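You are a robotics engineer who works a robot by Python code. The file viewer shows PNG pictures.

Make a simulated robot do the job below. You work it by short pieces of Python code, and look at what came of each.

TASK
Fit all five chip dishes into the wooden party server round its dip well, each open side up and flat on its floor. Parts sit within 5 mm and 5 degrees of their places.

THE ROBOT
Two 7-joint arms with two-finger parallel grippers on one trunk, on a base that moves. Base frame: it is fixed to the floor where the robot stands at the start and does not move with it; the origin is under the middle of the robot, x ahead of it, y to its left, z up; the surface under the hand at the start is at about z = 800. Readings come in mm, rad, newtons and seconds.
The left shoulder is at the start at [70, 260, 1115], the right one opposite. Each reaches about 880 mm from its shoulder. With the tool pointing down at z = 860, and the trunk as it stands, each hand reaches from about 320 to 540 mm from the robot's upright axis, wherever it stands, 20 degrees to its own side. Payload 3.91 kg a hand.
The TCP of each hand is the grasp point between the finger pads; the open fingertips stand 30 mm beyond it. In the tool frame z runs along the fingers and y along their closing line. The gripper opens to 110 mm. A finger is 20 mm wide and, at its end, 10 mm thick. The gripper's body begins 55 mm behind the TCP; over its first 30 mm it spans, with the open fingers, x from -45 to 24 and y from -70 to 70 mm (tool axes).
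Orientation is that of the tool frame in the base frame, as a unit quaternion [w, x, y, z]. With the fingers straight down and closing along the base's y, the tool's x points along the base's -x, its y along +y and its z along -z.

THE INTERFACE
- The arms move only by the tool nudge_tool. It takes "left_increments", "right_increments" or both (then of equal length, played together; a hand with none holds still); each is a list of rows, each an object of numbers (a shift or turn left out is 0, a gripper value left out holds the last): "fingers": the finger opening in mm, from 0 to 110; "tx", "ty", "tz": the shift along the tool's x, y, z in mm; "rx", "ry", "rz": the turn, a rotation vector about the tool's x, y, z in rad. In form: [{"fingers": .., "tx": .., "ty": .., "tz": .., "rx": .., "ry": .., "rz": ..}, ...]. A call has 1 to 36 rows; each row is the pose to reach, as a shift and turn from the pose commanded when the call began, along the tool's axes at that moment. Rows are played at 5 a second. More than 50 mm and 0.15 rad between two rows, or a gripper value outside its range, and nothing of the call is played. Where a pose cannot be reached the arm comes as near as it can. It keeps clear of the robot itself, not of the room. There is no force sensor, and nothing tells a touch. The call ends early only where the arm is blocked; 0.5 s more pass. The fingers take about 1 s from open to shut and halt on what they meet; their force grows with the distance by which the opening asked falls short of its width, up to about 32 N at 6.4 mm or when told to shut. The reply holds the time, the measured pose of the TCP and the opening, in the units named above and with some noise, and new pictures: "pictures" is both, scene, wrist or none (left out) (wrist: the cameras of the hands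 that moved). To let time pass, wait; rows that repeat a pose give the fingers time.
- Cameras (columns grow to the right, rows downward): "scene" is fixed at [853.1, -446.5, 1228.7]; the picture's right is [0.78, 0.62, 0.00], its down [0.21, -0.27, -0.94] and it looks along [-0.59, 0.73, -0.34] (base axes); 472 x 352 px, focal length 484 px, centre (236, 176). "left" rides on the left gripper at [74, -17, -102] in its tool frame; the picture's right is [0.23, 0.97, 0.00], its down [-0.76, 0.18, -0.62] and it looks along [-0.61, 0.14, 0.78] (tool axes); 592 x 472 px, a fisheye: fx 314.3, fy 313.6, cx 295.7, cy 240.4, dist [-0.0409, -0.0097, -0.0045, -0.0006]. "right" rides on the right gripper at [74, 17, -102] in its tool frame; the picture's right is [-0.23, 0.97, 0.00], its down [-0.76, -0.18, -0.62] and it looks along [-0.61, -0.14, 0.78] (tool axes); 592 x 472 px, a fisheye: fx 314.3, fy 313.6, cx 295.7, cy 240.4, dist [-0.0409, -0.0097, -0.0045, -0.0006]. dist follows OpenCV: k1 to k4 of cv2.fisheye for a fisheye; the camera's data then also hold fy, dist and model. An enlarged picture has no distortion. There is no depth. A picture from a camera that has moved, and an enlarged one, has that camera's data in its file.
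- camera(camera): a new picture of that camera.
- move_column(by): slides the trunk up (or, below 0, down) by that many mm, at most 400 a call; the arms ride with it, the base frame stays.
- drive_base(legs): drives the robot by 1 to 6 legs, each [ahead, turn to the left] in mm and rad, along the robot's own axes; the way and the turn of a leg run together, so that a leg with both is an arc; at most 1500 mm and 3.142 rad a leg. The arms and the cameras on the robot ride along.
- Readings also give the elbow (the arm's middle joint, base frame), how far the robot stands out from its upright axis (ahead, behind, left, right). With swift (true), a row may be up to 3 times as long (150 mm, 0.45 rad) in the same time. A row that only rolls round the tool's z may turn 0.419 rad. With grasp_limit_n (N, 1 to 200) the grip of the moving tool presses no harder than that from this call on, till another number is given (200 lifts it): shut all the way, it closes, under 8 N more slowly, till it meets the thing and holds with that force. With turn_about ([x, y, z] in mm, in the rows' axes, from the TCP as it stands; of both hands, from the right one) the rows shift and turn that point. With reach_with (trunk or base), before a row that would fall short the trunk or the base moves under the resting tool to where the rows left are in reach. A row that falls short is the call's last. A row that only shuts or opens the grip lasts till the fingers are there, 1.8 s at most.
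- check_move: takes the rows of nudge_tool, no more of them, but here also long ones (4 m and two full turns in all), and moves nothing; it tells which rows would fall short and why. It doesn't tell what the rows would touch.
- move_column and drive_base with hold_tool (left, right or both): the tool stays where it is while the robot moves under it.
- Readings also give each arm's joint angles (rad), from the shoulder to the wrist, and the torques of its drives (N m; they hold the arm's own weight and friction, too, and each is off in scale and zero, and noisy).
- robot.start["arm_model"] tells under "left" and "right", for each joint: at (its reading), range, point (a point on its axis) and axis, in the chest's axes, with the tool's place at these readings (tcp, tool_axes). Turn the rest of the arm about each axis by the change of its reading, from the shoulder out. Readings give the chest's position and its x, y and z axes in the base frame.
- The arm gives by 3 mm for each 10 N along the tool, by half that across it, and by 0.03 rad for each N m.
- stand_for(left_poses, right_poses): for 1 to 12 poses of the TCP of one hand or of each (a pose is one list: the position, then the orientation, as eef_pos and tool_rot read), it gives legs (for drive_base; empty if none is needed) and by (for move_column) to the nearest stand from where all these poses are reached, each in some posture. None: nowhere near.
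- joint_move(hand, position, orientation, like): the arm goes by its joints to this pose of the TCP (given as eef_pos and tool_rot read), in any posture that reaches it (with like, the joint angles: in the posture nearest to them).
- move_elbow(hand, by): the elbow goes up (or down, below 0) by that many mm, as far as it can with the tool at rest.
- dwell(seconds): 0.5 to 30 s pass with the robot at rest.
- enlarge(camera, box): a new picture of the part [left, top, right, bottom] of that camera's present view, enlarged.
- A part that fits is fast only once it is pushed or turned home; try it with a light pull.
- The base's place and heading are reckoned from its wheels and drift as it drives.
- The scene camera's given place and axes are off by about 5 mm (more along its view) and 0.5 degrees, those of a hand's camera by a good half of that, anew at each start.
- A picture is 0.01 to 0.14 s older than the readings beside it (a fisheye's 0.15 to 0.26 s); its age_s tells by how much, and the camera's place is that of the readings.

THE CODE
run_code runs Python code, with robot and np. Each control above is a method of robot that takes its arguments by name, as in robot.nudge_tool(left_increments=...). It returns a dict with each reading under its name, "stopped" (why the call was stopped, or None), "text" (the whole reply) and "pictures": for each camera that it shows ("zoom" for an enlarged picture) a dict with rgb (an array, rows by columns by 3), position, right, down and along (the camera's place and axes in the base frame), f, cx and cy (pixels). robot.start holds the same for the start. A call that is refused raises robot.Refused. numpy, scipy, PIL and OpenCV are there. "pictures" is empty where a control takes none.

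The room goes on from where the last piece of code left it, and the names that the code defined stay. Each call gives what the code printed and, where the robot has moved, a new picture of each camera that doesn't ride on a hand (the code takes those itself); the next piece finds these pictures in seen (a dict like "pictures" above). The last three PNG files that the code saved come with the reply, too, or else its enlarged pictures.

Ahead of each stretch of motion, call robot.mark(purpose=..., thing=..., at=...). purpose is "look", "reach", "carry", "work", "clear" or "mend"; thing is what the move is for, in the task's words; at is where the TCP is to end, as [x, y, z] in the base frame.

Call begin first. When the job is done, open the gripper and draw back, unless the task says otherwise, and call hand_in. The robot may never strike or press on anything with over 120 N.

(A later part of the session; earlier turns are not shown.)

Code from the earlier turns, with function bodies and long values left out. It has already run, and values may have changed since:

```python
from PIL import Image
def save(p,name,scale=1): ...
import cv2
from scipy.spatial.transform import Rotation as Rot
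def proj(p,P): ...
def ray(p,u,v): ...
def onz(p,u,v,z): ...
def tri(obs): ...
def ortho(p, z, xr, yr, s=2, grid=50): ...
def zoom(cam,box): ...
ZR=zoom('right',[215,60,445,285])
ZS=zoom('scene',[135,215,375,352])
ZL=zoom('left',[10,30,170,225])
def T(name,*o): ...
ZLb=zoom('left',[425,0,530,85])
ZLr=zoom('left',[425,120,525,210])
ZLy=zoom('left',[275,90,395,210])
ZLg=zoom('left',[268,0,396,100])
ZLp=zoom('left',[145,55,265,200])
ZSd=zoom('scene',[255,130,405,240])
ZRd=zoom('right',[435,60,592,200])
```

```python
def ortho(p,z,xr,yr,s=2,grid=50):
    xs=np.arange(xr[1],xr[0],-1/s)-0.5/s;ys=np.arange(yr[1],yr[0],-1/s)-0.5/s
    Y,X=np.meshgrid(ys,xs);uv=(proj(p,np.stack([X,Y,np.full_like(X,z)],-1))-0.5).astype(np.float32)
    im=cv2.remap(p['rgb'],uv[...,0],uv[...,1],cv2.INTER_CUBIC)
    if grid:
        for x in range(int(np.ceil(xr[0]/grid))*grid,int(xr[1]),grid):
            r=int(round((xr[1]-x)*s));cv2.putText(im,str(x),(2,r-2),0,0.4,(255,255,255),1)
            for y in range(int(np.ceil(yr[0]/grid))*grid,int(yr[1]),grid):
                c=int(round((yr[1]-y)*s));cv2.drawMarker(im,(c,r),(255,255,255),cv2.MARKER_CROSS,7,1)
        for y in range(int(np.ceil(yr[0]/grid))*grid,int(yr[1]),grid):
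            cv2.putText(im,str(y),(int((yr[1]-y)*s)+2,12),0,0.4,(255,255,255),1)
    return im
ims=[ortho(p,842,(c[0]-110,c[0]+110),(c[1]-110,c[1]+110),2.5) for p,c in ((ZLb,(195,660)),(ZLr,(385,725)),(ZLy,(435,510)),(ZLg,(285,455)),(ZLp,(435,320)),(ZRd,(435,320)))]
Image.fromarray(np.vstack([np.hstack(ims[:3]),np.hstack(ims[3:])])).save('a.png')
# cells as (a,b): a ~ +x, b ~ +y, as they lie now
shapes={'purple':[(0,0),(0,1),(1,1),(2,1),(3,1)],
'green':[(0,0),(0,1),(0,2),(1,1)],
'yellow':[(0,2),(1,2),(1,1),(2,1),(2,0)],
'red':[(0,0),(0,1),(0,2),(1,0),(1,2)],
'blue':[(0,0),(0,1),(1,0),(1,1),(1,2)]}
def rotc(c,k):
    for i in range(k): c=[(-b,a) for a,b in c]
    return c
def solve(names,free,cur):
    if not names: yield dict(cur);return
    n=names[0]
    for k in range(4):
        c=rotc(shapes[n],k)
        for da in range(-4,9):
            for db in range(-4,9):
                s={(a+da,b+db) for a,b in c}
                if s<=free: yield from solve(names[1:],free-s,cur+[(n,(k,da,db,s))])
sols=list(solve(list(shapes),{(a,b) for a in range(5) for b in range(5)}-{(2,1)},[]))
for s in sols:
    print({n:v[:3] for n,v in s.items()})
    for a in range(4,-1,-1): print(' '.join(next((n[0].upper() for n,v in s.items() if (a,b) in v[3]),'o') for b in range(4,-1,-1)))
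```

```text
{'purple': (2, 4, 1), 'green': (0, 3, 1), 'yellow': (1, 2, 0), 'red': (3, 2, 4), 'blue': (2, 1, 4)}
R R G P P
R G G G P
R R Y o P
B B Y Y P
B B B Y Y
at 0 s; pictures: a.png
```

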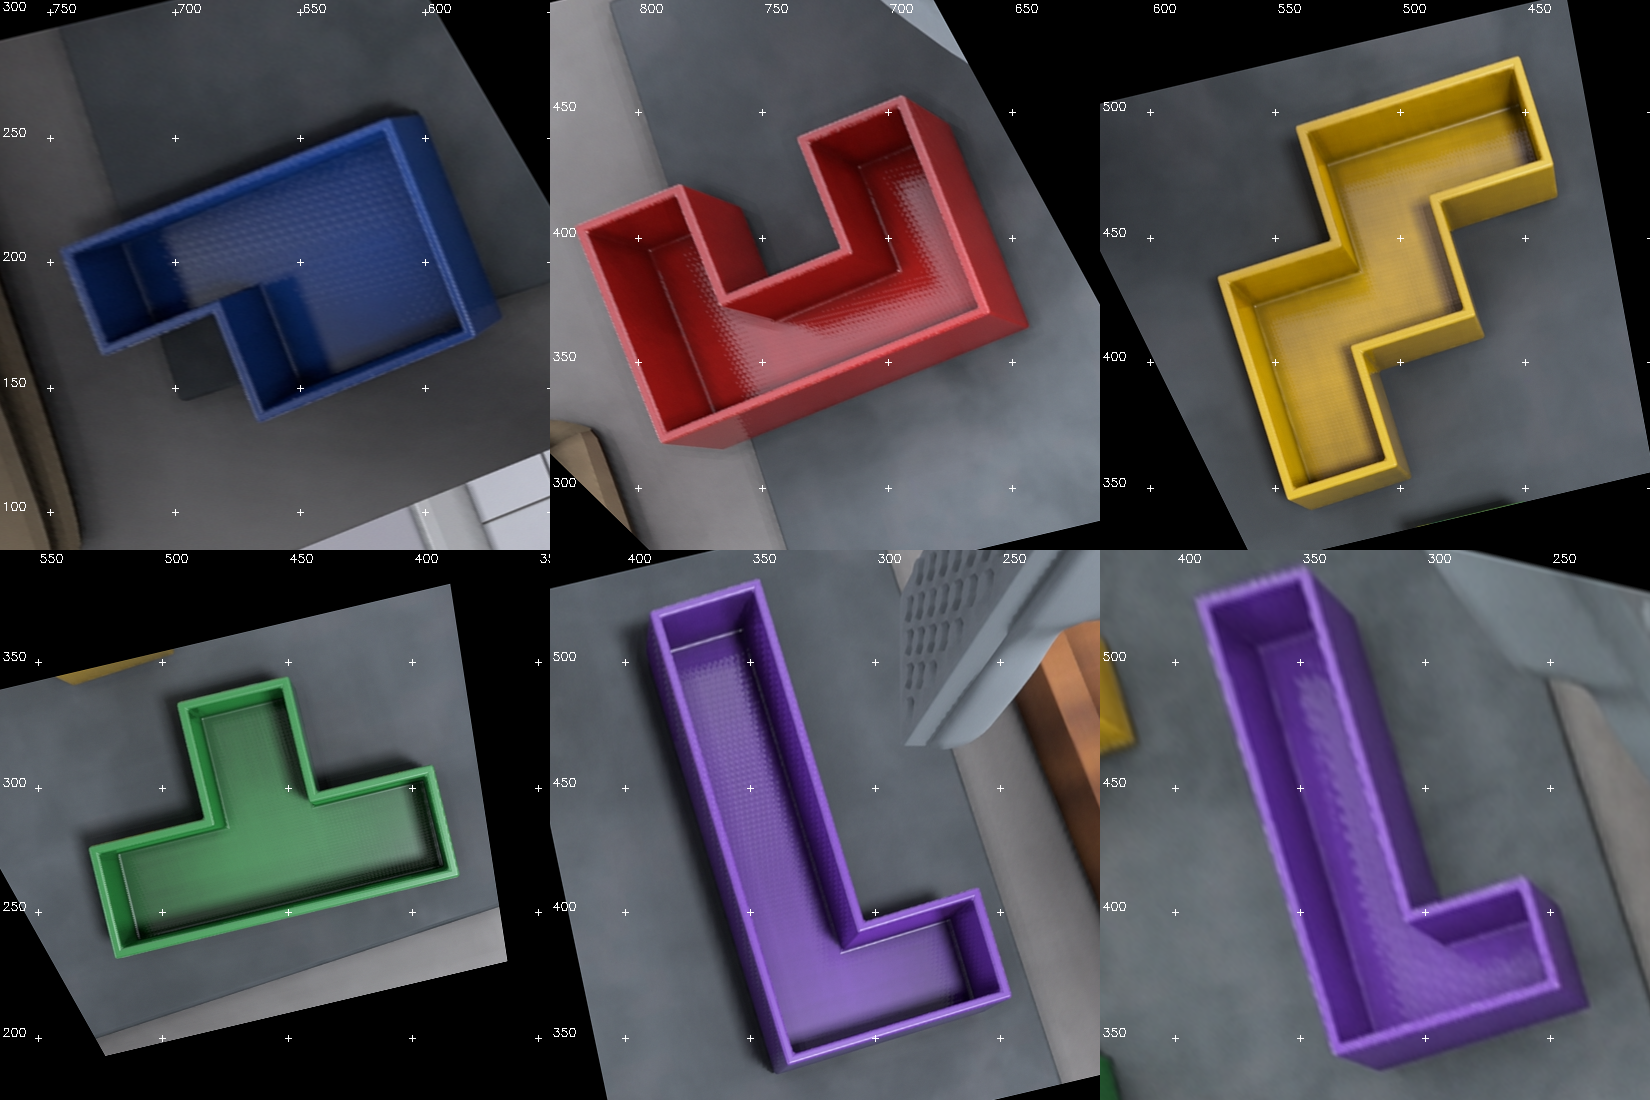

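```python
from scipy.optimize import least_squares
AM=robot.start['arm_model']
def fk(h,q,full=False):
    m=AM[h];R=np.eye(3);t=np.zeros(3);pts=[]
    for i in range(7):
        p=np.array(m['point'][i]);a=np.array(m['axis'][i]);a=a/np.linalg.norm(a)
        pts.append(R@p+t)
        Ri=Rot.from_rotvec(a*(q[i]-m['at'][i])).as_matrix()
        t=t+R@(p-Ri@p);R=R@Ri
    P=R@np.array(m['tcp'])+t;Rt=R@np.array(m['tool_axes']).T
    return (P,Rt,np.array(pts)) if full else (P,Rt)
def Rdown(yaw):  # yaw deg: 0 = start orientation (camera toward -x)
    return Rot.from_euler('z',yaw,degrees=True).as_matrix()@np.diag([-1.,1,-1])
def ik(h,P,R,q0,chest=(0.9,-0.4,1115.2),marg=0.03,w=0.02):
    rg=np.array(AM[h]['range']);P=np.array(P)-chest
    def f(q):
        p,r=fk(h,q);return np.r_[(p-P)/100,Rot.from_matrix(r@R.T).as_rotvec()*2,w*(q-q0)]
    s=least_squares(f,np.clip(q0,rg[:,0]+marg+1e-3,rg[:,1]-marg-1e-3),bounds=(rg[:,0]+marg,rg[:,1]-marg),max_nfev=60)
    return s.x,np.linalg.norm(s.fun[:3])*100,np.linalg.norm(s.fun[3:6])/2
import time;t=time.time()
np.set_printoptions(precision=2,suppress=True,linewidth=170)
TO=np.array([421.,-80.]);TA=22.2
def tray(a,b):
    c,s=np.cos(np.radians(TA)),np.sin(np.radians(TA));A=120+(a-2)*47.6;B=120+(b-2)*47.6
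    return TO+[c*A-s*B,s*A+c*B]
pts={'red pick':(375,730),'blue pick':(205,650),'yellow pick':(435,510),'green pick':(290,462),'purple pick':(425,340),'t00':tray(0,0),'t30':tray(3,-0.5),'t34':tray(3,4),'t42':tray(3.5,2),'t03':tray(.5,3)}
for n,p in pts.items():
    for zc in (1115,1215,1015):
        q,e,er=ik('left',[p[0],p[1],862],Rdown(22),np.array(AM['left']['at']),(0.9,-0.4,zc),w=0.003)
        print(n,np.round(p),zc,q,round(e,1),round(er,3),np.round(fk('left',q,True)[2][3]+[0,0,zc]))
print(time.time()-t)
```

```text
red pick [375 730] 1115 [-0.6   2.02 -0.12  1.33 -0.89  0.53  2.02] 0.0 0.0 [ 186.  603. 1230.]
red pick [375 730] 1215 [-0.99  1.97  0.05  1.26 -0.66  0.47  2.1 ] 0.0 0.0 [ 212.  608. 1271.]
red pick [375 730] 1015 [-0.41  2.15 -0.23  1.31 -1.01  0.68  1.96] 0.0 0.0 [ 177.  580. 1189.]
blue pick [205 650] 1115 [ 0.22  2.14 -1.03  2.02 -0.68  0.22  2.14] 0.0 0.0 [  45.  592. 1297.]
blue pick [205 650] 1215 [-0.1   1.97 -1.    1.93 -0.43  0.08  2.16] 0.0 0.0 [  99.  618. 1337.]
blue pick [205 650] 1015 [ 0.4   2.27 -0.88  2.02 -0.97  0.42  2.1 ] 0.0 0.0 [  -1.  564. 1231.]
yellow pick [435 510] 1115 [-0.73  2.19  0.24  1.9  -0.88  0.25  2.68] 0.0 0.0 [ 243.  564. 1263.]
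yellow pick [435 510] 1215 [-1.05  2.2   0.29  1.81 -0.69  0.12  2.67] 0.0 0.0 [ 283.  562. 1303.]
yellow pick [435 510] 1015 [-0.48  2.25  0.22  1.9  -1.03  0.45  2.65] 0.0 0.0 [ 209.  550. 1216.]
green pick [290 462] 1115 [-0.33  1.94  0.03  2.45 -1.1  -0.01  2.9 ] 0.0 0.0 [ 144.  613. 1235.]
green pick [290 462] 1215 [-0.85  1.94  0.14  2.31 -0.83 -0.27  2.78] 0.0 0.0 [ 197.  611. 1286.]
green pick [290 462] 1015 [ 0.01  2.08  0.01  2.47 -1.18  0.33  2.92] 0.0 0.0 [  98.  591. 1199.]
purple pick [425 340] 1115 [-1.12  2.21  0.94  2.11 -1.16  0.16  2.97] 16.7 0.133 [ 300.  548. 1206.]
purple pick [425 340] 1215 [-1.12  2.42  0.4   2.08 -0.58 -0.04  2.97] 14.4 0.136 [ 346.  500. 1317.]
purple pick [425 340] 1015 [-1.    2.22  1.16  2.09 -1.44  0.4   2.97] 17.7 0.128 [ 287.  545. 1141.]
t00 [435. -48.] 1115 [-1.12  2.54  0.83  2.28 -0.31 -0.1   2.97] 152.5 0.82 [ 371.  457. 1237.]
t00 [435. -48.] 1215 [-1.12  2.54  0.65  2.31 -0.2  -0.17  2.97] 204.9 0.732 [ 370.  460. 1333.]
t00 [435. -48.] 1015 [-1.12  2.54  1.16  2.15 -0.63  0.17  2.97] 132.1 0.861 [ 370.  452. 1146.]
t30 [576. -16.] 1115 [-1.12  2.54  0.93  2.   -0.49  0.07  2.97] 161.8 0.707 [ 371.  455. 1240.]
t30 [576. -16.] 1215 [-1.12  2.54  0.73  2.06 -0.32 -0.03  2.97] 211.0 0.672 [ 371.  458. 1335.]
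t30 [576. -16.] 1015 [-1.12  2.54  1.18  1.91 -0.73  0.22  2.97] 135.8 0.711 [ 370.  452. 1147.]
t34 [495. 183.] 1115 [-1.12  2.54  0.9   1.93 -0.87  0.28  2.97] 49.8 0.35 [ 371.  455. 1239.]
t34 [495. 183.] 1215 [-1.12  2.54  0.55  2.05 -0.43  0.01  2.97] 77.7 0.398 [ 370.  462. 1330.]
t34 [495. 183.] 1015 [-1.12  2.54  1.27  1.83 -1.31  0.45  2.97] 43.8 0.277 [ 369.  451. 1149.]
t42 [553. 103.] 1115 [-1.12  2.54  0.92  1.92 -0.69  0.19  2.97] 90.5 0.495 [ 371.  455. 1239.]
t42 [553. 103.] 1215 [-1.12  2.54  0.65  2.01 -0.4   0.01  2.97] 133.1 0.514 [ 370.  460. 1333.]
t42 [553. 103.] 1015 [-1.12  2.54  1.23  1.82 -1.05  0.36  2.97] 76.0 0.443 [ 370.  451. 1148.]
t03 [403.  94.] 1115 [-1.12  2.54  0.75  2.26 -0.48 -0.03  2.97] 70.0 0.634 [ 371.  458. 1235.]
t03 [403.  94.] 1215 [-1.12  2.54  0.48  2.33 -0.22 -0.22  2.97] 109.9 0.556 [ 369.  464. 1329.]
t03 [403.  94.] 1015 [-1.12  2.54  1.3   2.02 -1.15  0.51  2.97] 89.4 0.567 [ 369.  451. 1150.]
4.3158814907073975
at 0 s; pictures: none, as the robot has not moved
```

```python
def bfk(h,Q):
    m=AM[h];N=len(Q);R=np.tile(np.eye(3),(N,1,1));t=np.zeros((N,3));pts=[];axs=[]
    for i in range(7):
        p=np.array(m['point'][i]);a=np.array(m['axis'][i]);a=a/np.linalg.norm(a)
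        pts.append(R@p+t);axs.append(R@a)
        K=np.array([[0,-a[2],a[1]],[a[2],0,-a[0]],[-a[1],a[0],0]]);d=(Q[:,i]-m['at'][i])[:,None,None]
        Ri=np.eye(3)+np.sin(d)*K+(1-np.cos(d))*(K@K)
        t=t+np.einsum('nij,nj->ni',R,p-Ri@p);R=R@Ri
    return R@np.array(m['tcp'])+t,R@np.array(m['tool_axes']).T,np.stack(pts,1),np.stack(axs,1)
def bik(h,P,Rt,Q,it=40,marg=0.04):
    rg=np.array(AM[h]['range']);lo=rg[:,0]+marg;hi=rg[:,1]-marg;Q=np.clip(Q,lo,hi)
    for k in range(it+1):
        p,r,pts,axs=bfk(h,Q)
        e=np.c_[(P-p)/300,Rot.from_matrix(Rt@r.transpose(0,2,1)).as_rotvec()]
        if k==it:break
        J=np.concatenate([np.cross(axs,p[:,None]-pts)/300,axs],2).transpose(0,2,1)
        for rep in range(2):
            dq=np.einsum('nji,nj->ni',J,np.linalg.solve(J@J.transpose(0,2,1)+2e-3*np.eye(6),e[...,None])[...,0])
            blk=((Q<=lo+1e-6)&(dq<0))|((Q>=hi-1e-6)&(dq>0))
            if rep==0:J=J*(~blk)[:,None,:]
        dq*=np.minimum(1,0.5/np.maximum(np.abs(dq).max(1,keepdims=True),1e-9))
        Q=np.clip(Q+dq,lo,hi)
    return Q,np.linalg.norm(e,axis=1),pts
rng=np.random.default_rng(0)
def allik(h,P,yaw,zc,n=80,base=(0,0,0)):
    rg=np.array(AM[h]['range']);Q=rng.uniform(rg[:,0],rg[:,1],(n,7))
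    Rb=Rot.from_euler('z',base[2],degrees=True).as_matrix()
    Pl=Rb.T@(np.array(P)-[base[0],base[1],zc])
    Q,e,pts=bik(h,Pl,Rdown(yaw-base[2]),Q);ok=e<0.003
    return Q[ok],pts[ok]+[0,0,zc]
t=time.time()
for h in ('left','right'):
  for n,p in pts.items():
    Q,pp=allik(h,[p[0],p[1],862],22,1115,150)
    print(h,n,len(Q))
    if len(Q):
        o=np.argsort(Q[:,0])
        for i in o[np.linspace(0,len(o)-1,4).astype(int)]: print('   ',Q[i],np.round(pp[i,3]))
print(time.time()-t)
```

```text
left red pick 74
    [-1.05  2.49 -1.01  1.36  0.75  0.57  2.96] [ 325.  511. 1243.]
    [-0.62  2.12 -0.31  1.38 -0.63  0.6   2.17] [ 204.  587. 1253.]
    [2.1  0.66 2.14 1.36 0.73 0.58 2.95] [ 323.  511. 1245.]
    [ 2.4   0.84  2.53  1.42 -0.07  0.67  2.49] [ 251.  553. 1275.]
left blue pick 54
    [-0.91  2.53 -1.3   2.02  0.74  0.21  2.45] [ 305.  503. 1288.]
    [ 0.86  1.98 -1.18  1.99 -1.22  0.13  2.05] [ -16.  619. 1205.]
    [1.72 0.56 1.59 1.97 1.43 0.08 2.56] [ 371.  487. 1160.]
    [ 2.93  0.84  2.08  2.04 -0.18  0.26  2.25] [ 135.  559. 1340.]
left yellow pick 37
    [-1.11  1.94  0.98  1.84 -1.37  0.11  2.56] [ 223.  603. 1171.]
    [-0.72  2.52 -0.2   1.92 -0.32  0.33  2.83] [ 292.  486. 1324.]
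    [ 1.96  1.21 -2.06  1.84 -1.42  0.1   2.55] [ 222.  605. 1161.]
    [ 2.25  1.11 -2.53  1.87 -1.18  0.18  2.6 ] [ 228.  592. 1210.]
left green pick 58
    [-0.56  1.72  0.5   2.46 -1.43  0.03  2.92] [ 131.  632. 1162.]
    [-0.45  1.77  0.34  2.45 -1.36  0.02  2.92] [ 133.  629. 1178.]
    [ 1.7  -0.    1.64  2.46  1.43  0.03  2.64] [ 446.  290. 1162.]
    [ 2.48  0.46  2.53  2.43  0.07 -0.06  2.78] [ 293.  443. 1362.]
left purple pick 8
    [ 2.05 -0.36  2.25  2.2   0.92  0.1  -2.9 ] [ 401.  149. 1266.]
    [ 2.05 -0.36  2.25  2.2   0.92  0.1  -2.9 ] [ 400.  150. 1266.]
    [ 2.06 -0.35  2.26  2.2   0.91  0.1  -2.91] [ 400.  151. 1268.]
    [ 2.2  -0.21  2.53  2.21  0.61  0.11 -2.93] [ 387.  199. 1315.]
left t00 16
    [ 1.7  -0.11 -1.69  1.66 -1.42  0.11 -2.55] [ 440.  186. 1159.]
    [ 1.95 -0.18 -2.03  1.73 -0.99  0.29 -2.42] [ 416.  165. 1239.]
    [ 2.13 -0.28 -2.28  1.77 -0.63  0.38 -2.29] [ 383.  131. 1287.]
    [ 2.22 -0.36 -2.42  1.78 -0.42  0.41 -2.21] [ 360.  107. 1306.]
left t30 18
    [ 1.84 -0.17 -2.1   1.16 -1.13  0.46 -2.96] [ 429.  168. 1197.]
    [ 1.85 -0.18 -2.13  1.17 -1.1   0.48 -2.94] [ 428.  167. 1200.]
    [ 1.95 -0.23 -2.36  1.25 -0.8   0.61 -2.75] [ 415.  152. 1230.]
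    [ 2.02 -0.28 -2.53  1.3  -0.57  0.67 -2.6 ] [ 404.  137. 1248.]
left t34 7
    [ 1.71  0.47 -1.75  1.88 -1.43  0.09 -2.92] [ 419.  403. 1160.]
    [ 1.8   0.45 -1.88  1.9  -1.31  0.13 -2.89] [ 417.  398. 1185.]
    [ 1.86  0.43 -1.98  1.91 -1.21  0.15 -2.88] [ 415.  392. 1204.]
    [ 2.15  0.21 -2.53  1.95 -0.64  0.27 -2.75] [ 397.  323. 1297.]
left t42 13
    [ 1.84  0.18 -2.    1.55 -1.19  0.27 -2.96] [ 438.  300. 1201.]
    [ 1.84  0.18 -2.    1.55 -1.19  0.27 -2.96] [ 438.  300. 1201.]
    [ 2.06  0.03 -2.46  1.63 -0.68  0.44 -2.75] [ 416.  250. 1272.]
    [ 2.09 -0.01 -2.53  1.64 -0.59  0.46 -2.71] [ 411.  240. 1280.]
left t03 15
    [ 1.71  0.25 -1.7   2.15 -1.42  0.06 -2.43] [ 441.  323. 1162.]
    [ 1.73  0.24 -1.73  2.15 -1.38  0.06 -2.43] [ 440.  322. 1171.]
    [ 2.18  0.01 -2.38  2.18 -0.62  0.13 -2.36] [ 394.  243. 1312.]
    [ 2.26 -0.09 -2.53  2.18 -0.41  0.14 -2.34] [ 375.  208. 1335.]
right red pick 0
right blue pick 0
right yellow pick 0
right green pick 0
right purple pick 0
right t00 0
right t30 18
    [ 1.69 -0.05 -1.78  1.15 -1.43  0.2   2.39] [ 444. -211. 1155.]
    [ 1.7  -0.05 -1.8   1.16 -1.41  0.21  2.4 ] [ 444. -211. 1157.]
    [ 1.82 -0.08 -2.04  1.24 -1.19  0.39  2.52] [ 437. -204. 1193.]
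    [ 2.03 -0.21 -2.53  1.38 -0.57  0.62  2.88] [ 409. -162. 1256.]
right t34 0
right t42 0
right t03 0
4.022247076034546
at 0 s; pictures: none, as the robot has not moved
```

```python
def branchmap(h,dz,seeds,xs,ys):
    X,Y=np.meshgrid(xs,ys,indexing='ij');P=np.c_[X.ravel(),Y.ravel(),np.full(X.size,dz)]
    old=AM[h]['range'][6];AM[h]['range'][6]=[-9,9];out=np.zeros(X.size,bool)
    for s in seeds:
        Q=np.tile(s,(X.size,1)).astype(float)
        Q,e,pp=bik(h,P,Rdown(180),Q,it=30,marg=0.08)
        same=(np.sign(Q[:,1]-1.571)==np.sign(s[1]-1.571))&((s[1]>1.571)|(np.sign(Q[:,2])==np.sign(s[2])))&(pp[:,3,2]>-100)
        out|=(e<0.004)&same
    AM[h]['range'][6]=old
    return out.reshape(X.shape)
xs=np.arange(750,-1,-50);ys=np.arange(900,-301,-50)
t=time.time()
for dz in (-170,-250,-350,-450):
    A=branchmap('left',dz,[[-0.5,2.2,0,1.9,-.9,.2,-.5],[0.3,2.2,-1,1.9,-.5,.2,-.5]],xs,ys)
    B=branchmap('left',dz,[[1.9,0.2,-2,1.7,-1,.2,.5],[1.9,1.0,-2.2,1.7,-1,.2,0]],xs,ys)
    C=branchmap('left',dz,[[2.1,0.5,2.2,1.7,.7,.2,-.5]],xs,ys)
    print('dz',dz,' y from 900 to -300;  A | B | C')
    for i,x in enumerate(xs): print('%4d'%x,' | '.join(''.join('#' if v else ('.' if y%250 else ':') for v,y in zip(M[i],ys)) for M in (A,B,C)))
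print(time.time()-t)
```

```text
dz -170  y from 900 to -300;  A | B | C
 750 ...:....:....:....:....:. | ...:....:....:....:....:. | ...:....:....:....:....:.
 700 ...:....:....:....:....:. | ...:....:....#....:....:. | ...:....:...##....:....:.
 650 ...:....:....:....:....:. | ...:....:#########:....:. | ...:....#######...:....:.
 600 ...:....#....:....:....:. | ...:...############....:. | ...:..#######:....:....:.
 550 ...:########.:....:....:. | ...:..##############...:. | ...:.########:....:....:.
 500 ...##########:....:....:. | ...:..###############..:. | ...#########.:....:....:.
 450 ..###########:....:....:. | ...:....#############..:. | ..##########.:....:....:.
 400 .#############....:....:. | ...:....:############..:. | ..##########.:....:....:.
 350 .##########..:....:....:. | ...:....:.#..:..#####..:. | .##########..:....:....:.
 300 #########....:....:....:. | ...:....:....:...####..:. | #########....:....:....:.
 250 ########:....:....:....:. | ...:....:....:....##...:. | ########:....:....:....:.
 200 ########:....:....:....:. | ...:....:....:....:....:. | ########:....:....:....:.
 150 #######.:....:....:....:. | ...:....:....:....:....:. | #######.:....:....:....:.
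 100 #######.:....:....:....:. | ...:....:....:....:....:. | .######.:....:....:....:.
  50 #######.:....:....:....:. | ...:....:....:....:....:. | .######.:....:....:....:.
   0 #####...:....:....:....:. | ...:....:....:....:....:. | .######.:....:....:....:.
dz -250  y from 900 to -300;  A | B | C
 750 ...:....:....:....:....:. | ...:....:....:....:....:. | ...:....:....:....:....:.
 700 ...:....:....:....:....:. | ...:....:..#####..:....:. | ...:....:..####...:....:.
 650 ...:....:....:....:....:. | ...:....###########....:. | ...:....######....:....:.
 600 ...:....:....:....:....:. | ...:..#############....:. | ...:..#######:....:....:.
 550 ...:.######..:....:....:. | ...:.###############...:. | ...:.########:....:....:.
 500 ...:########.:....:....:. | ...:#################..:. | ...:########.:....:....:.
 450 ...##########:....:....:. | ...##################..:. | ...#########.:....:....:.
 400 ..###########:....:....:. | ...##################..:. | ..##########.:....:....:.
 350 .##########..:....:....:. | ..#:....:##..:.######..:. | .##########..:....:....:.
 300 .#########...:....:....:. | ...:....:....:...###...:. | .#########...:....:....:.
 250 #########....:....:....:. | ...:....:....:....##...:. | #########....:....:....:.
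 200 ########:....:....:....:. | ...:....:....:....:....:. | ########:....:....:....:.
 150 ########:....:....:....:. | ...:....:....:....:....:. | ########:....:....:....:.
 100 #######.:....:....:....:. | ...:....:....:....:....:. | #######.:....:....:....:.
  50 #######.:....:....:....:. | ...:....:....:....:....:. | .######.:....:....:....:.
   0 ########:....:....:....:. | ...:....:....:....:....:. | .#######:....:....:....:.
dz -350  y from 900 to -300;  A | B | C
 750 ...:....:....:....:....:. | ...:....:....:....:....:. | ...:....:....:....:....:.
 700 ...:....:....:....:....:. | ...:....:...###...:....:. | ...:....:...###...:....:.
 650 ...:....:....:....:....:. | ...:....##########:....:. | ...:....#######..#:....:.
 600 ...:....:....:....:....:. | ...:..#############....:. | ...:..#######:....:....:.
 550 ...:....:....:....:....:. | ...:.###############...:. | ...:.########:....:....:.
 500 ...:....:....:....:....:. | ...:#################..:. | ...:########.:....:....:.
 450 ...:.#####...:....:....:. | ...##################..:. | ...#########.:....:....:.
 400 ...:#######..:....:....:. | ..###################..:. | ...#########.:....:....:.
 350 ...########..:....:....:. | ..###################..:. | ..##########.:....:....:.
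 300 ..#########..:....:....:. | .###....###..:..####...:. | ..#########..:....:....:.
 250 .#########...:....:....:. | .#.:....:....:...##....:. | .#########...:....:....:.
 200 .########....:....:....:. | ##.:....:....:....:....:. | .########....:....:....:.
 150 ########:....:....:....:. | #..:....:....:....:....:. | ########:....:....:....:.
 100 ########:....:....:....:. | #..:....:....:....:....:. | ########:....:....:....:.
  50 ########:....:....:....:. | ...:....:....:....:....:. | ########:....:....:....:.
   0 ########:....:....:....:. | ...:....:....:....:....:. | .#######:....:....:....:.
dz -450  y from 900 to -300;  A | B | C
 750 ...:....:....:....:....:. | ...:....:....:....:....:. | ...:....:....:....:....:.
 700 ...:....:....:....:....:. | ...:....:....:....:....:. | ...:....:....:....:....:.
 650 ...:....:....:....:....:. | ...:....:########.:....:. | ...:....:.######..:....:.
 600 ...:....:....:....:....:. | ...:...############....:. | ...:....######....:....:.
 550 ...:....:....:....:....:. | ...:..##############...:. | ...:..#######:....:....:.
 500 ...:....:....:....:....:. | ...:################...:. | ...:.########:....:....:.
 450 ...:....:....:....:....:. | ...##################..:. | ...:########.:....:....:.
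 400 ...:....:....:....:....:. | ...##################..:. | ...#########.:....:....:.
 350 ...:....:....:....:....:. | ..##################...:. | ...#########.:....:....:.
 300 ...:....:....:....:....:. | ..##################...:. | ..##########.:....:....:.
 250 ...:###.:....:....:....:. | .###...############....:. | ..###########:....:....:.
 200 ...######....:....:....:. | .##:....:##..:..##:....:. | ..#########..:....:....:.
 150 ..#######....:....:....:. | .#.:....:##..:....:....:. | ..#######....:....:....:.
 100 ..########...:....:....:. | .#.:....:....:....:....:. | ..#######....:....:....:.
  50 ..########...:....:....:. | ...:....:....:....:....:. | ..########...:....:....:.
   0 ..#######....:....:....:. | ...:....:#...:....:....:. | ..#######....:....:....:.
5.44110369682312
at 0 s; pictures: none, as the robot has not moved
```

```python
ZF1=zoom('left',[90,130,200,250]);ZF2=zoom('left',[385,180,495,310])
ZF3=zoom('scene',[95,0,200,90]);ZF4=zoom('scene',[275,0,355,65])
st=robot.start
def qR(q): return Rot.from_quat([q[1],q[2],q[3],q[0]]).as_matrix()
def drawpts(p,P,s=2,col=(255,0,0),im=None):
    if im is None: im=cv2.resize(p['rgb'],None,fx=s,fy=s,interpolation=cv2.INTER_CUBIC)
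    for uv in proj(p,P): cv2.drawMarker(im,tuple(int(x) for x in uv*s),col,cv2.MARKER_CROSS,9,1)
    return im
tp=np.array([[x,y,z] for x in(-10,10) for y in(-65,-55,55,65) for z in (30,0)]+[[0,55,30],[0,-55,30]])
PL=np.array(st['left_eef_pos'])+tp@qR(st['left_tool_rot']).T
PR=np.array(st['right_eef_pos'])+tp@qR(st['right_tool_rot']).T
Image.fromarray(np.hstack([drawpts(ZF1,PL,1.5),drawpts(ZF2,PL,1.5)])).save('a.png')
Image.fromarray(np.hstack([drawpts(ZF3,PR,2),drawpts(ZF4,PL,2)])).save('b.png')
```

```text
at 0 s; pictures: a.png, b.png
```

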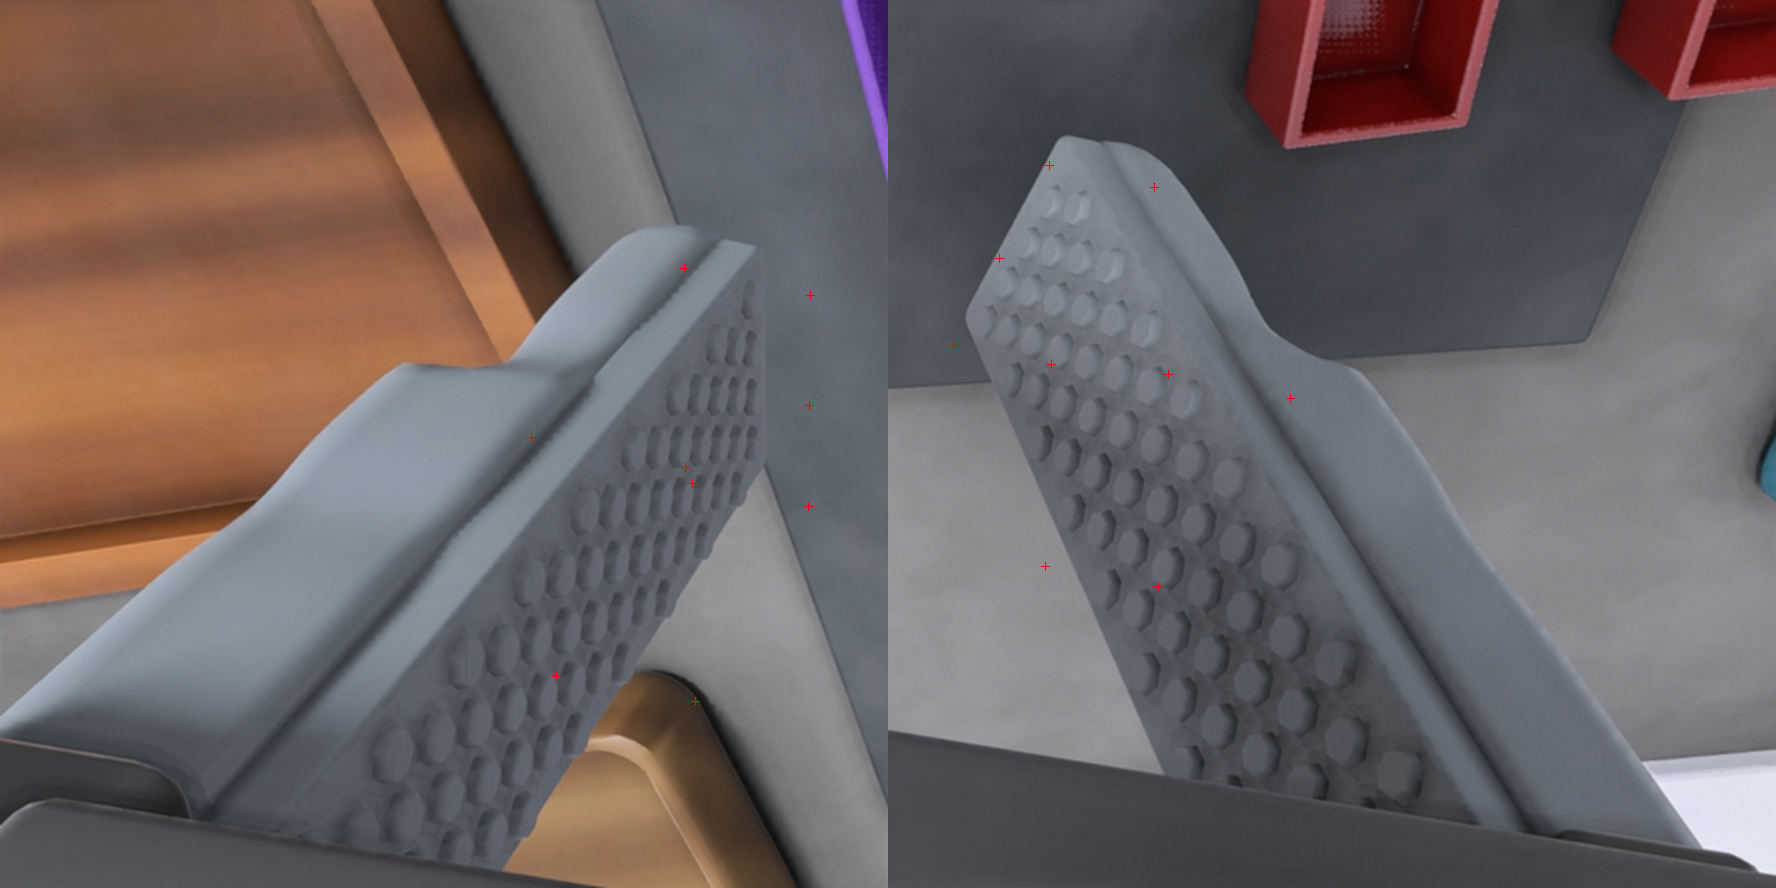

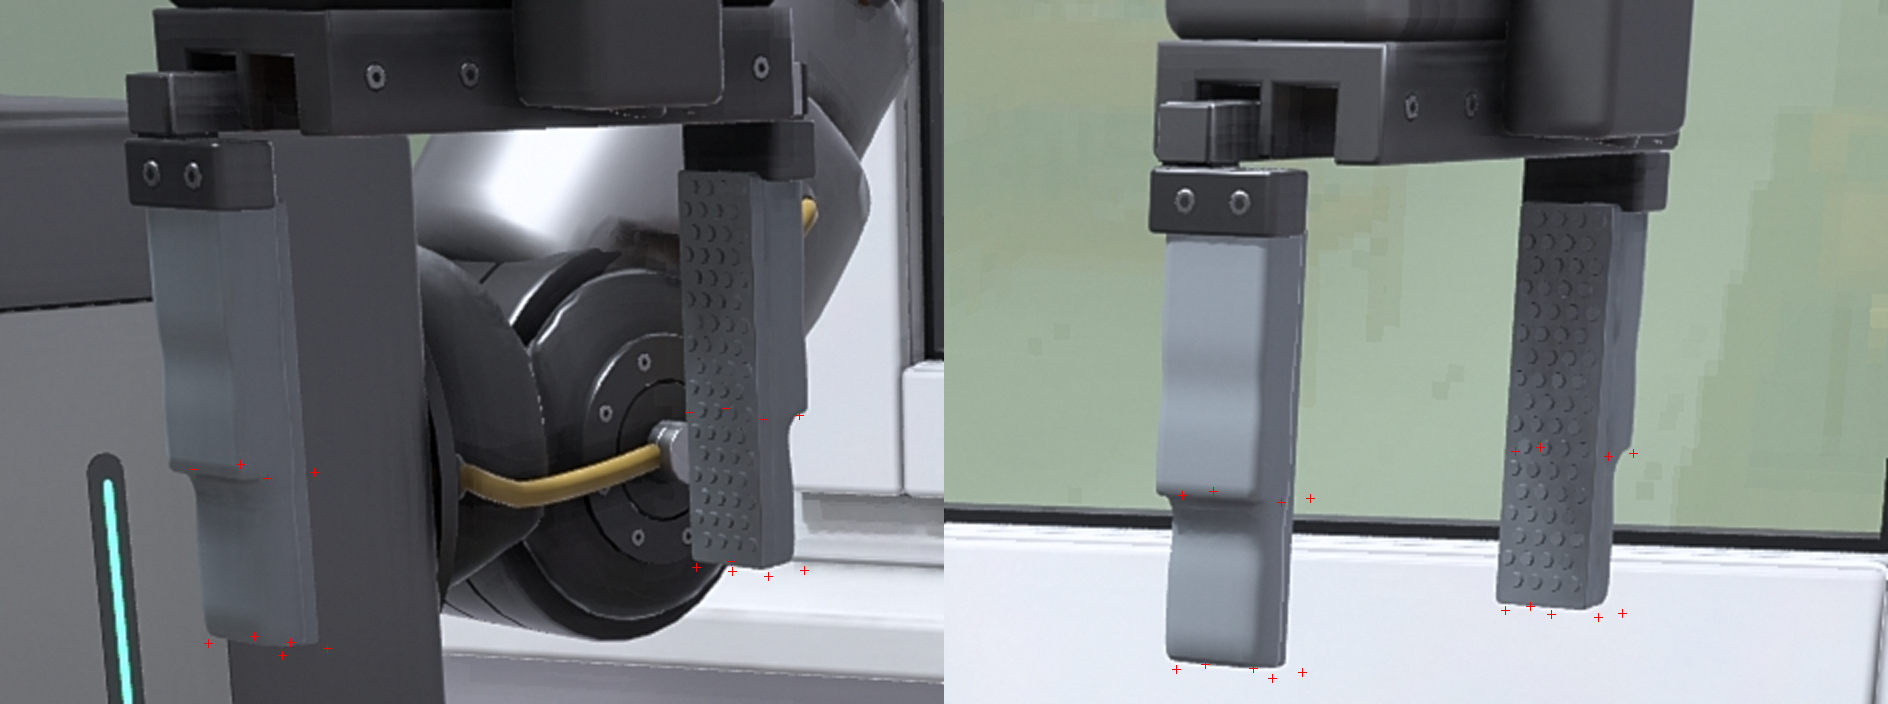

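```python
for i in range(3):
    r=robot.camera(camera='left');print(r.keys() if i==0 else '',r['text'][:300]);print(r['pictures']['left']['position'],r.get('left_eef_pos'))
np.set_printoptions(precision=4)
for i in range(4):
    r=robot.dwell(seconds=0.5);p=robot.camera(camera='left')['pictures']['left']
    print(r['time_s'],r['left_eef_pos'],r['left_tool_rot'],r['left_joint angles'],r['chest position'],r['robot x, y, heading'],p['position'],p['along'],p['right'])
np.set_printoptions(precision=2)
```

```text
dict_keys(['stopped', 'text', 'taken', 'pictures']) taken
[ 282.2  411.1 1247.7] None
 taken
[ 282.2  411.1 1247.7] None
 taken
[ 282.2  411.1 1247.7] None
0.5 [355.8, 430.0, 1144.4] [0.0, -0.001, 1.0, 0.0] [-0.019, 2.454, 0.302, 2.072, -1.223, 0.862, 2.386] [0.9, -0.4, 1115.2] [0.7, -1.4, 0.001] [ 282.2  411.1 1247.8] [ 0.6063  0.1434 -0.7822] [-0.2292  0.9734  0.0008]
1.0 [355.9, 430.0, 1144.4] [0.0, -0.001, 1.0, 0.0] [-0.019, 2.454, 0.302, 2.072, -1.223, 0.862, 2.386] [0.9, -0.4, 1115.2] [0.7, -1.4, 0.001] [ 282.2  411.1 1247.7] [ 0.6063  0.1433 -0.7821] [-0.2292  0.9734  0.0007]
1.5 [355.9, 430.0, 1144.4] [0.0, -0.001, 1.0, 0.0] [-0.019, 2.454, 0.302, 2.072, -1.223, 0.862, 2.386] [0.9, -0.4, 1115.2] [0.7, -1.4, 0.001] [ 282.2  411.1 1247.7] [ 0.6063  0.1433 -0.7822] [-0.2292  0.9734  0.0006]
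2.0 [355.9, 430.0, 1144.4] [0.0, -0.001, 1.0, 0.0] [-0.019, 2.454, 0.302, 2.072, -1.223, 0.862, 2.386] [0.9, -0.4, 1115.2] [0.7, -1.4, 0.001] [ 282.2  411.1 1247.7] [ 0.6063  0.1433 -0.7822] [-0.2292  0.9734  0.0006]
at 2 s; pictures: scene
```

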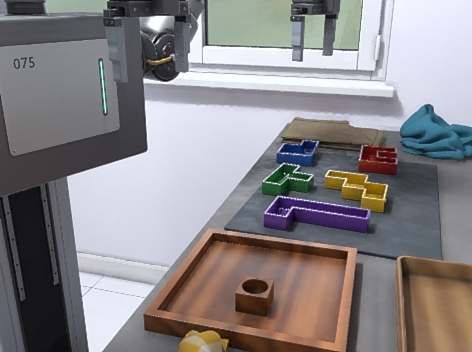

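```python
src='''
import numpy as np,cv2
from scipy.spatial.transform import Rotation as Rot
from scipy.optimize import least_squares
from scipy.ndimage import map_coordinates,gaussian_filter
def outline(cells):
    S=set(cells);E={}
    for a,b in S:
        if (a,b-1) not in S:E[(a,b)]=(a+1,b)
        if (a+1,b) not in S:E[(a+1,b)]=(a+1,b+1)
        if (a,b+1) not in S:E[(a+1,b+1)]=(a,b+1)
        if (a-1,b) not in S:E[(a,b+1)]=(a,b)
    v=min(E);L=[v]
    while E[L[-1]]!=v:L.append(E[L[-1]])
    L=np.array(L,float);d1=L-np.roll(L,1,0);d2=np.roll(L,-1,0)-L
    k=np.abs(d1-d2).sum(1)>0;L,d1,d2=L[k],d1[k],d2[k]
    n=np.c_[-d1[:,1],d1[:,0]]+np.c_[-d2[:,1],d2[:,0]]
    return L-0.5,n    # CCW corners (cell centres at integers), inward offset
def pose6(v):
    return Rot.from_euler('xyz',[v[4],v[5],v[3]],degrees=True).as_matrix(),np.array(v[:3])
'''
exec(src)
OUT={n:outline(c) for n,c in shapes.items()}
SQ=np.array([[-1,-1],[1,-1],[1,1],[-1,1.]])
# parameters: value, prior mean, prior sigma
PAR={}
def setp(n,v,s): PAR[n]=[np.array(v,float),np.array(v,float),np.array(s,float)*np.ones(len(v))]
def val(): return {n:v[0] for n,v in PAR.items()}
setp('cam_left',[0]*6,[3,3,3,.3,.3,.3]);setp('cam_right',[0]*6,[3,3,3,.3,.3,.3]);setp('cam_scene',[0]*6,[5,5,10,.5,.5,.5])
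setp('dim',[47.6,2.6,3.7,31],[1,1,1,3])  # pitch, gap, wall, height
setp('tdim',[239.7,267,45.3,14,17,26],[3,3,2,3,3,3]) # inner, outer, well, well above rim, floor below rim, table below rim
setp('tray',[487,76,831,22.2,0,0],[20,20,20,10,.01,.01])
def ring(V,n,kind):
    if n=='tray':
        d=V['tdim'];pt=V['dim'][0]
        w,z,c={'it':(d[0],0,0),'ot':(d[1],0,0),'ib':(d[0],-d[4],0),'ob':(d[1],-d[5],0),'wt':(d[2],d[3],1),'wb':(d[2],-d[4],1)}[kind]
        xy=SQ*w/2+[0,-pt*c]
    else:
        L,nn=OUT[n.split('@')[0]];d=V['dim']
        xy=L*d[0]+nn*(d[1]/2+(d[2] if kind[0]=='i' else 0));z={'t':0,'b':-d[3]}[kind[1]]
    return np.c_[xy,np.full(len(xy),z)]
def wring(V,n,kind):
    R,t=pose6(V[n]);return ring(V,n,kind)@R.T+t
def camof(V,vw):
    p=vw['p'];R=np.array([p['right'],p['down'],p['along']]).T
    U,_,Wt=np.linalg.svd(R);R=U@Wt;C=np.array(p['position'],float)
    c=V['cam_'+vw['cam']];C=C+R@c[:3];R=R@Rot.from_rotvec(np.radians(c[3:])).as_matrix()
    if vw.get('sid') in V and not vw.get('nostand'):
        s=V[vw['sid']];Rs=Rot.from_rotvec(np.radians(s[3:])).as_matrix();C=vw['P']+s[:3]+Rs@(C-vw['P']);R=Rs@R
    q=dict(p);q.update(position=C,right=R[:,0],down=R[:,1],along=R[:,2]);return q
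def mkview(p,cam,sid=None,r=None):
    v=dict(p=p,cam=cam,sid=sid)
    if cam!='scene':
        v['P']=np.array(r[cam+'_eef_pos']);v['R']=qR(r[cam+'_tool_rot']);v['open']=r[cam+'_opening']
        if sid not in PAR: setp(sid,[0]*6,[.7,.7,.7,.12,.12,.12])
    return v
def fit(free,resf,loss='soft_l1',prior=True):
    V=val();sz=np.cumsum([0]+[len(V[n]) for n in free])
    def un(x):
        for i,n in enumerate(free):V[n]=x[sz[i]:sz[i+1]]
        return V
    def f(x):
        V=un(x);r=resf(V)
        if loss: r=np.sign(r)*np.sqrt(2*(np.sqrt(1+r*r)-1)) if loss=='soft_l1' else np.sign(r)*np.sqrt(np.log1p(r*r))
        return np.concatenate([r]+[(V[n]-PAR[n][1])/PAR[n][2] for n in free])
    s=least_squares(f,np.concatenate([V[n] for n in free]),method='lm',max_nfev=3000,diff_step=None,xtol=1e-6,ftol=1e-6)
    V=un(s.x)
    for n in free:PAR[n][0]=V[n].copy()
    sd=np.sqrt(np.diag(np.linalg.inv(s.jac.T@s.jac)))
    return {n:sd[sz[i]:sz[i+1]] for i,n in enumerate(free)}
vw={k:mkview(globals()[k],c,{'left':'sL0','right':'sR0','scene':None}[c],st) for c,ks in (('left','ZL ZLb ZLr ZLy ZLg ZLp ZF1 ZF2'),('right','ZR ZRd'),('scene','ZS ZSd ZF3 ZF4')) for k in ks.split()}
for n in OUT: print(n,OUT[n][0].tolist())
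# first guesses from the top views: two outer rim corners each
def guess(n,i,Pi,j,Pj):
    V=val();L=ring(V,n,'ot')[:,:2];d=np.subtract(Pj,Pi);e=L[j]-L[i]
    th=np.arctan2(d[1],d[0])-np.arctan2(e[1],e[0]);R=np.array([[np.cos(th),-np.sin(th)],[np.sin(th),np.cos(th)]])
    t=(np.add(Pi,Pj)-R@(L[i]+L[j]))/2;setp(n,[t[0],t[1],842,(np.degrees(th)+180)%360-180,0,0],[20,20,10,10,.05,.05]);print(n,PAR[n][0],np.linalg.norm(d),np.linalg.norm(e))
def idx(n,c): return int(np.argmin(np.abs(OUT[n][0]-c).sum(1)))
def g2(n,c1,P1,c2,P2): guess(n,idx(n,c1),P1,idx(n,c2),P2)
def o2(k,U,V_):
    c=((195,660),(385,725),(435,510),(285,455),(435,320))[k];U-=550*(k%3);V_-=550*(k//3);return (c[0]+110-V_/2.5,c[1]+110-U/2.5)
g2('blue',(-.5,-.5),o2(0,474,337),(1.5,2.5),o2(0,60,252))
g2('red',(-.5,-.5),o2(1,990,311),(1.5,2.5),o2(1,577,228))
g2('yellow',(2.5,-.5),o2(2,1520,57),(-.5,2.5),o2(2,1288,500))
g2('green',(-.5,-.5),o2(3,459,875),(.5,2.5),o2(3,89,848))
g2('purple',(-.5,1.5),o2(4,787,1066),(3.5,.5),o2(4,759,579))
```

```text
purple [[-0.5, -0.5], [0.5, -0.5], [0.5, 0.5], [3.5, 0.5], [3.5, 1.5], [-0.5, 1.5]]
green [[-0.5, -0.5], [0.5, -0.5], [0.5, 0.5], [1.5, 0.5], [1.5, 1.5], [0.5, 1.5], [0.5, 2.5], [-0.5, 2.5]]
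yellow [[-0.5, 1.5], [0.5, 1.5], [0.5, 0.5], [1.5, 0.5], [1.5, -0.5], [2.5, -0.5], [2.5, 1.5], [1.5, 1.5], [1.5, 2.5], [-0.5, 2.5]]
red [[-0.5, -0.5], [1.5, -0.5], [1.5, 0.5], [0.5, 0.5], [0.5, 1.5], [1.5, 1.5], [1.5, 2.5], [-0.5, 2.5]]
blue [[-0.5, -0.5], [1.5, -0.5], [1.5, 2.5], [0.5, 2.5], [0.5, 1.5], [-0.5, 1.5]]
blue [182.82 610.16 842.    21.84   0.     0.  ] 169.0543107998137 168.02023687639533
red [383.04 688.54 842.    22.08   0.     0.  ] 168.50305635210304 168.02023687639533
yellow [402.37 438.77 842.    17.36   0.     0.  ] 200.02919786871118 198.27274144470792
green [281.61 409.14 842.    13.62   0.     0.  ] 148.39353085630114 147.24483012995736
purple [381.37 274.63 842.    16.77   0.     0.  ] 195.12170560960146 193.1161308643066
at 2 s; pictures: none, as the robot has not moved
```

```python
PO=[]  # view, fn(V)->point, uv, sigma px
def po(k,sc,n,kind,i,U,V_,sig=0.7):
    if not isinstance(i,int): i=idx(n,i)
    PO.append((vw[k],(lambda V,n=n,kind=kind,i=i:wring(V,n,kind)[i]),np.array([U,V_])/sc,sig))
# SQ order: 0 near-right,1 far-right,2 far-left,3 near-left
for kind,i,o in [('ot',3,[(789,165),(290,218),(728,685)]),('ot',0,[(87,676),(33,553),(317,783)]),('ot',1,[(494,1113),None,(662,1160)]),('ot',2,[None,(873,296),None]),
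 ('it',3,[(763,240),(308,235),(723,724)]),('it',0,[(142,683),(86,536),(359,806)]),('it',1,[(503,1083),(785,668),(665,1145)]),('it',2,[None,(838,308),None]),
 ('ib',1,[(500,1058),None,(679,1136)]),('ob',0,[(101,642),(38,618),None]),('ob',3,[(767,151),None,(757,690)]),
 ('wt',3,[(518,763),(430,405),(615,957)]),('wt',0,[(413,826),(394,471),(556,968)]),('wt',1,[(478,907),(521,491),(606,1033)]),('wt',2,[(579,848),(547,422),(664,1023)]),
 ('wb',0,[(411,783),(394,543),None]),('wb',3,[(511,725),None,(648,946)]),('wb',1,[None,(518,563),None])]:
    for k,uv in zip(('ZR','ZS','ZL'),o):
        if uv: po(k,2,'tray',kind,i,*uv)
for n,c,uv in [('purple',(-.5,-.5),(70,661)),('purple',(.5,-.5),(248,692)),('purple',(-.5,1.5),(183,526)),('purple',(3.5,1.5),(909,635)),('purple',(3.5,.5),(884,712)),
 ('green',(-.5,-.5),(55,412)),('green',(.5,-.5),(204,437)),('green',(1.5,.5),(420,410)),('green',(1.5,1.5),(463,359)),('green',(-.5,2.5),(222,268)),
 ('yellow',(-.5,1.5),(549,371)),('yellow',(-.5,2.5),(580,322)),('yellow',(2.5,-.5),(1017,560)),('yellow',(2.5,1.5),(1047,438)),('yellow',(1.5,-.5),(839,539)),
 ('red',(-.5,-.5),(818,248)),('red',(1.5,-.5),(1119,272)),('red',(-.5,2.5),(840,126)),('red',(1.5,2.5),(1116,148)),
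 ('blue',(-.5,-.5),(170,187)),('blue',(1.5,-.5),(444,212)),('blue',(1.5,2.5),(502,96)),('blue',(.5,2.5),(377,87))]: po('ZSd',2.5,n,'ot',c,*uv,1.0)
for c,uv in [((-.5,-.5),(154,401)),((-.5,2.5),(731,319)),((1.5,2.5),(600,643)),((1.5,-.5),(101,708))]: po('ZLr',1.5,'red','ot',c,*uv,1.2)
for c,uv in [((-.5,-.5),(105,548)),((-.5,1.5),(305,506)),((1.5,2.5),(314,727)),((1.5,-.5),(64,772))]: po('ZLb',1.5,'blue','ot',c,*uv,1.0)
def po_o(k,view,n,c,U,V_):
    P=np.r_[o2(k,U,V_),842];uv=proj(vw[view]['p'],P);po(view,1,n,'ot',c,*uv,1.2)
for c,uv in [((2.5,-.5),(1520,56)),((-.5,2.5),(1288,501)),((2.5,1.5),(1296,127)),((1.5,2.5),(1217,278)),((-.5,1.5),(1398,466))]: po_o(2,'ZLy','yellow',c,*uv)
for c,uv in [((-.5,-.5),(459,875)),((.5,2.5),(89,848)),((-.5,2.5),(116,959)),((1.5,.5),(289,676))]: po_o(3,'ZLg','green',c,*uv)
for c,uv in [((-.5,1.5),(787,1066)),((3.5,.5),(759,579)),((3.5,1.5),(650,611)),((-.5,-.5),(1011,996))]: po_o(4,'ZLp','purple',c,*uv)
for c,uv in [((-.5,1.5),(1334,1053)),((3.5,.5),(1305,567)),((3.5,1.5),(1196,600)),((-.5,-.5),(1559,986))]: po_o(5,'ZRd','purple',c,*uv)
setp('fing',[10,0.6,30],[.3,.4,.5])
def pf(k,sc,sx,sy,U,V_,sig,arm=None):
    v=dict(vw[k]);src_=vw['ZL'] if arm=='left' else vw['ZR'] if arm=='right' else v
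    if arm is None:v['nostand']=True
    PO.append((v,lambda V:src_['P']+src_['R']@np.array([sx*V['fing'][0],sy*(src_['open']/2+V['fing'][1]),V['fing'][2]]),np.array([U,V_])/sc,sig))
pf('ZF1',1.5,1,-1,758,245,3);pf('ZF1',1.5,-1,-1,766,469,3);pf('ZF2',1.5,1,1,174,133,3);pf('ZF2',1.5,-1,1,76,321,3)
pf('ZR',2,1,1,873,583,2);pf('ZR',2,-1,1,874,748,2)
def respts(V):
    return np.concatenate([(proj(camof(V,v),f(V))-uv)/s for v,f,uv,s in PO])
FREE=['cam_left','cam_right','cam_scene','sL0','sR0','dim','tdim','tray','fing']+list(shapes)
t=time.time();sd=fit(FREE,respts);print(time.time()-t)
for n in FREE: print(n,PAR[n][0],sd[n])
print(np.round(respts(val()),1))
```

```text
Traceback (most recent call last):
  File "code13", line 25, in <module>
    for c,uv in [((-.5,1.5),(1334,1053)),((3.5,.5),(1305,567)),((3.5,1.5),(1196,600)),((-.5,-.5),(1559,986))]: po_o(5,'ZRd','purple',c,*uv)
                                                                                                               ~~~~^^^^^^^^^^^^^^^^^^^^^^^^
  File "code13", line 21, in po_o
    P=np.r_[o2(k,U,V_),842];uv=proj(vw[view]['p'],P);po(view,1,n,'ot',c,*uv,1.2)
            ~~^^^^^^^^
  File "code12", line 81, in o2
    c=((195,660),(385,725),(435,510),(285,455),(435,320))[k];U-=550*(k%3);V_-=550*(k//3);return (c[0]+110-V_/2.5,c[1]+110-U/2.5)
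      ~~~~~~~~~~~~~~~~~~~~~~~~~~~~~~~~~~~~~~~~~~~~~~~~~~~^^^
IndexError: tuple index out of range
at 2 s; pictures: none, as the robot has not moved
```

```python
def o2(k,U,V_):
    c=((195,660),(385,725),(435,510),(285,455),(435,320),(435,320))[k];U-=550*(k%3);V_-=550*(k//3);return (c[0]+110-V_/2.5,c[1]+110-U/2.5)
for c,uv in [((-.5,1.5),(1334,1053)),((3.5,.5),(1305,567)),((3.5,1.5),(1196,600)),((-.5,-.5),(1559,986))]: po_o(5,'ZRd','purple',c,*uv)
setp('fing',[10,0.6,30],[.3,.4,.5])
def pf(k,sc,sx,sy,U,V_,sig,arm=None):
    v=dict(vw[k]);src_=vw['ZL'] if arm=='left' else vw['ZR'] if arm=='right' else v
    if arm is None:v['nostand']=True
    PO.append((v,lambda V:src_['P']+src_['R']@np.array([sx*V['fing'][0],sy*(src_['open']/2+V['fing'][1]),V['fing'][2]]),np.array([U,V_])/sc,sig))
pf('ZF1',1.5,1,-1,758,245,3);pf('ZF1',1.5,-1,-1,766,469,3);pf('ZF2',1.5,1,1,174,133,3);pf('ZF2',1.5,-1,1,76,321,3)
pf('ZR',2,1,1,873,583,2);pf('ZR',2,-1,1,874,748,2)
def respts(V):
    cc={};out=[]
    for v,f,uv,s in PO:
        if id(v) not in cc: cc[id(v)]=camof(V,v)
        out.append((proj(cc[id(v)],f(V))-uv)/s)
    return np.concatenate(out)
FREE=['cam_left','cam_right','cam_scene','sL0','sR0','dim','tdim','tray','fing']+list(shapes)
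t=time.time();sd=fit(FREE,respts);print(time.time()-t)
for n in FREE: print(n,PAR[n][0],sd[n])
print(np.round(respts(val()),1))
```

```text
9.098044395446777
cam_left [ 1.54  2.23  4.53 -0.05 -0.05 -0.04] [0.47 0.55 1.02 0.15 0.14 0.12]
cam_right [ 2.73 -1.45  1.38 -0.15  0.07 -0.13] [0.71 0.66 1.42 0.16 0.18 0.17]
cam_scene [-0.01 -2.7  -2.4  -0.25  0.14 -0.15] [2.32 2.01 3.46 0.09 0.13 0.1 ]
sL0 [ 0.04 -0.02  0.16 -0.01 -0.   -0.  ] [0.65 0.67 0.67 0.11 0.11 0.11]
sR0 [-0.07  0.01 -0.22 -0.02 -0.02  0.02] [0.65 0.67 0.67 0.11 0.11 0.11]
dim [47.76  2.37  3.7  31.  ] [0.19 0.26 1.   3.  ]
tdim [239.99 267.12  45.38  13.63  16.53  26.68] [0.93 1.02 0.3  0.33 0.44 0.57]
tray [489.17  78.29 829.78  22.3    0.     0.  ] [1.26 1.18 1.77 0.15 0.01 0.01]
fing [10.01  0.84 29.91] [0.16 0.35 0.49]
purple [385.59 276.6  841.71  16.87  -0.     0.  ] [1.   0.81 1.72 0.19 0.05 0.05]
green [286.28 410.62 842.13  13.65  -0.     0.  ] [0.95 0.86 1.78 0.18 0.05 0.05]
yellow [406.39 440.15 842.    17.6    0.01   0.  ] [1.1  0.91 1.76 0.18 0.05 0.05]
red [387.   688.63 842.52  22.     0.    -0.01] [1.37 1.68 1.89 0.21 0.05 0.05]
blue [188.74 609.14 842.67  21.9    0.    -0.  ] [1.29 1.52 1.96 0.24 0.05 0.05]
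[-0.9 -0.9 -0.2 -0.2 -0.1  0.1  0.4 -1.1  0.2  0.1 -0.5 -0.  -0.5  0.1 -0.2  0.6 -0.3  0.6  0.6  0.5 -0.1 -0.6 -0.3 -0.6  0.  -0.   0.3  0.7  1.3  0.4 -0.3  0.2  0.2
 -0.1 -0.9  0.5  0.3 -0.5  0.1  0.3 -0.7 -0.2 -0.1  0.2  0.1 -0.5 -0.6  0.3  1.4 -0.  -0.8  0.3 -1.1 -0.5 -0.9  0.1 -0.  -0.4  0.5 -0.3 -1.1  0.2  0.9 -0.4 -1.1  0.6
  2.3  0.2  1.1  1.5 -0.4  0.8  0.6  0.4  0.8  0.6  0.4 -0.8 -0.  -1.1  0.7 -0.2 -0.5  0.7 -0.2  0.4  0.4 -0.  -0.7 -0.3  0.4  0.3  0.9 -1.2  0.2  0.3  0.6  0.3 -0.2
 -0.5  0.5  0.1 -0.1  0.2  0.2  0.2 -0.5  0.4  0.  -0.1 -0.3 -0.1 -0.  -1.6  0.1 -0.6  0.6  0.8  0.   0.  -0.8  0.3 -0.3 -0.2  0.4 -0.1 -0.4  0.5  0.1  0.   0.6  0.4
  0.4 -0.7 -0.2  0.4 -1.3 -0.1 -0.   0.3  0.4 -0.   0.1  0.2 -0.5 -0.4  0.9 -0.3 -0.8  0.3 -0.  -0.1 -1.   0.2  0.8 -0.  -1.1 -0.7  0.1  0.   0.1  0.2  0.7  0.1 -0.4
  1.1  0.1 -0.   0.2 -0.6  0.  -1.1  0.1 -0.3 -0.6 -0.1 -0.6 -0.   0.2 -0.3  0.9  0.3 -0.4 -0.1  0.1 -0.1 -0.4 -0.2  0.3 -0.1 -0.1  0.2]
at 2 s; pictures: none, as the robot has not moved
```

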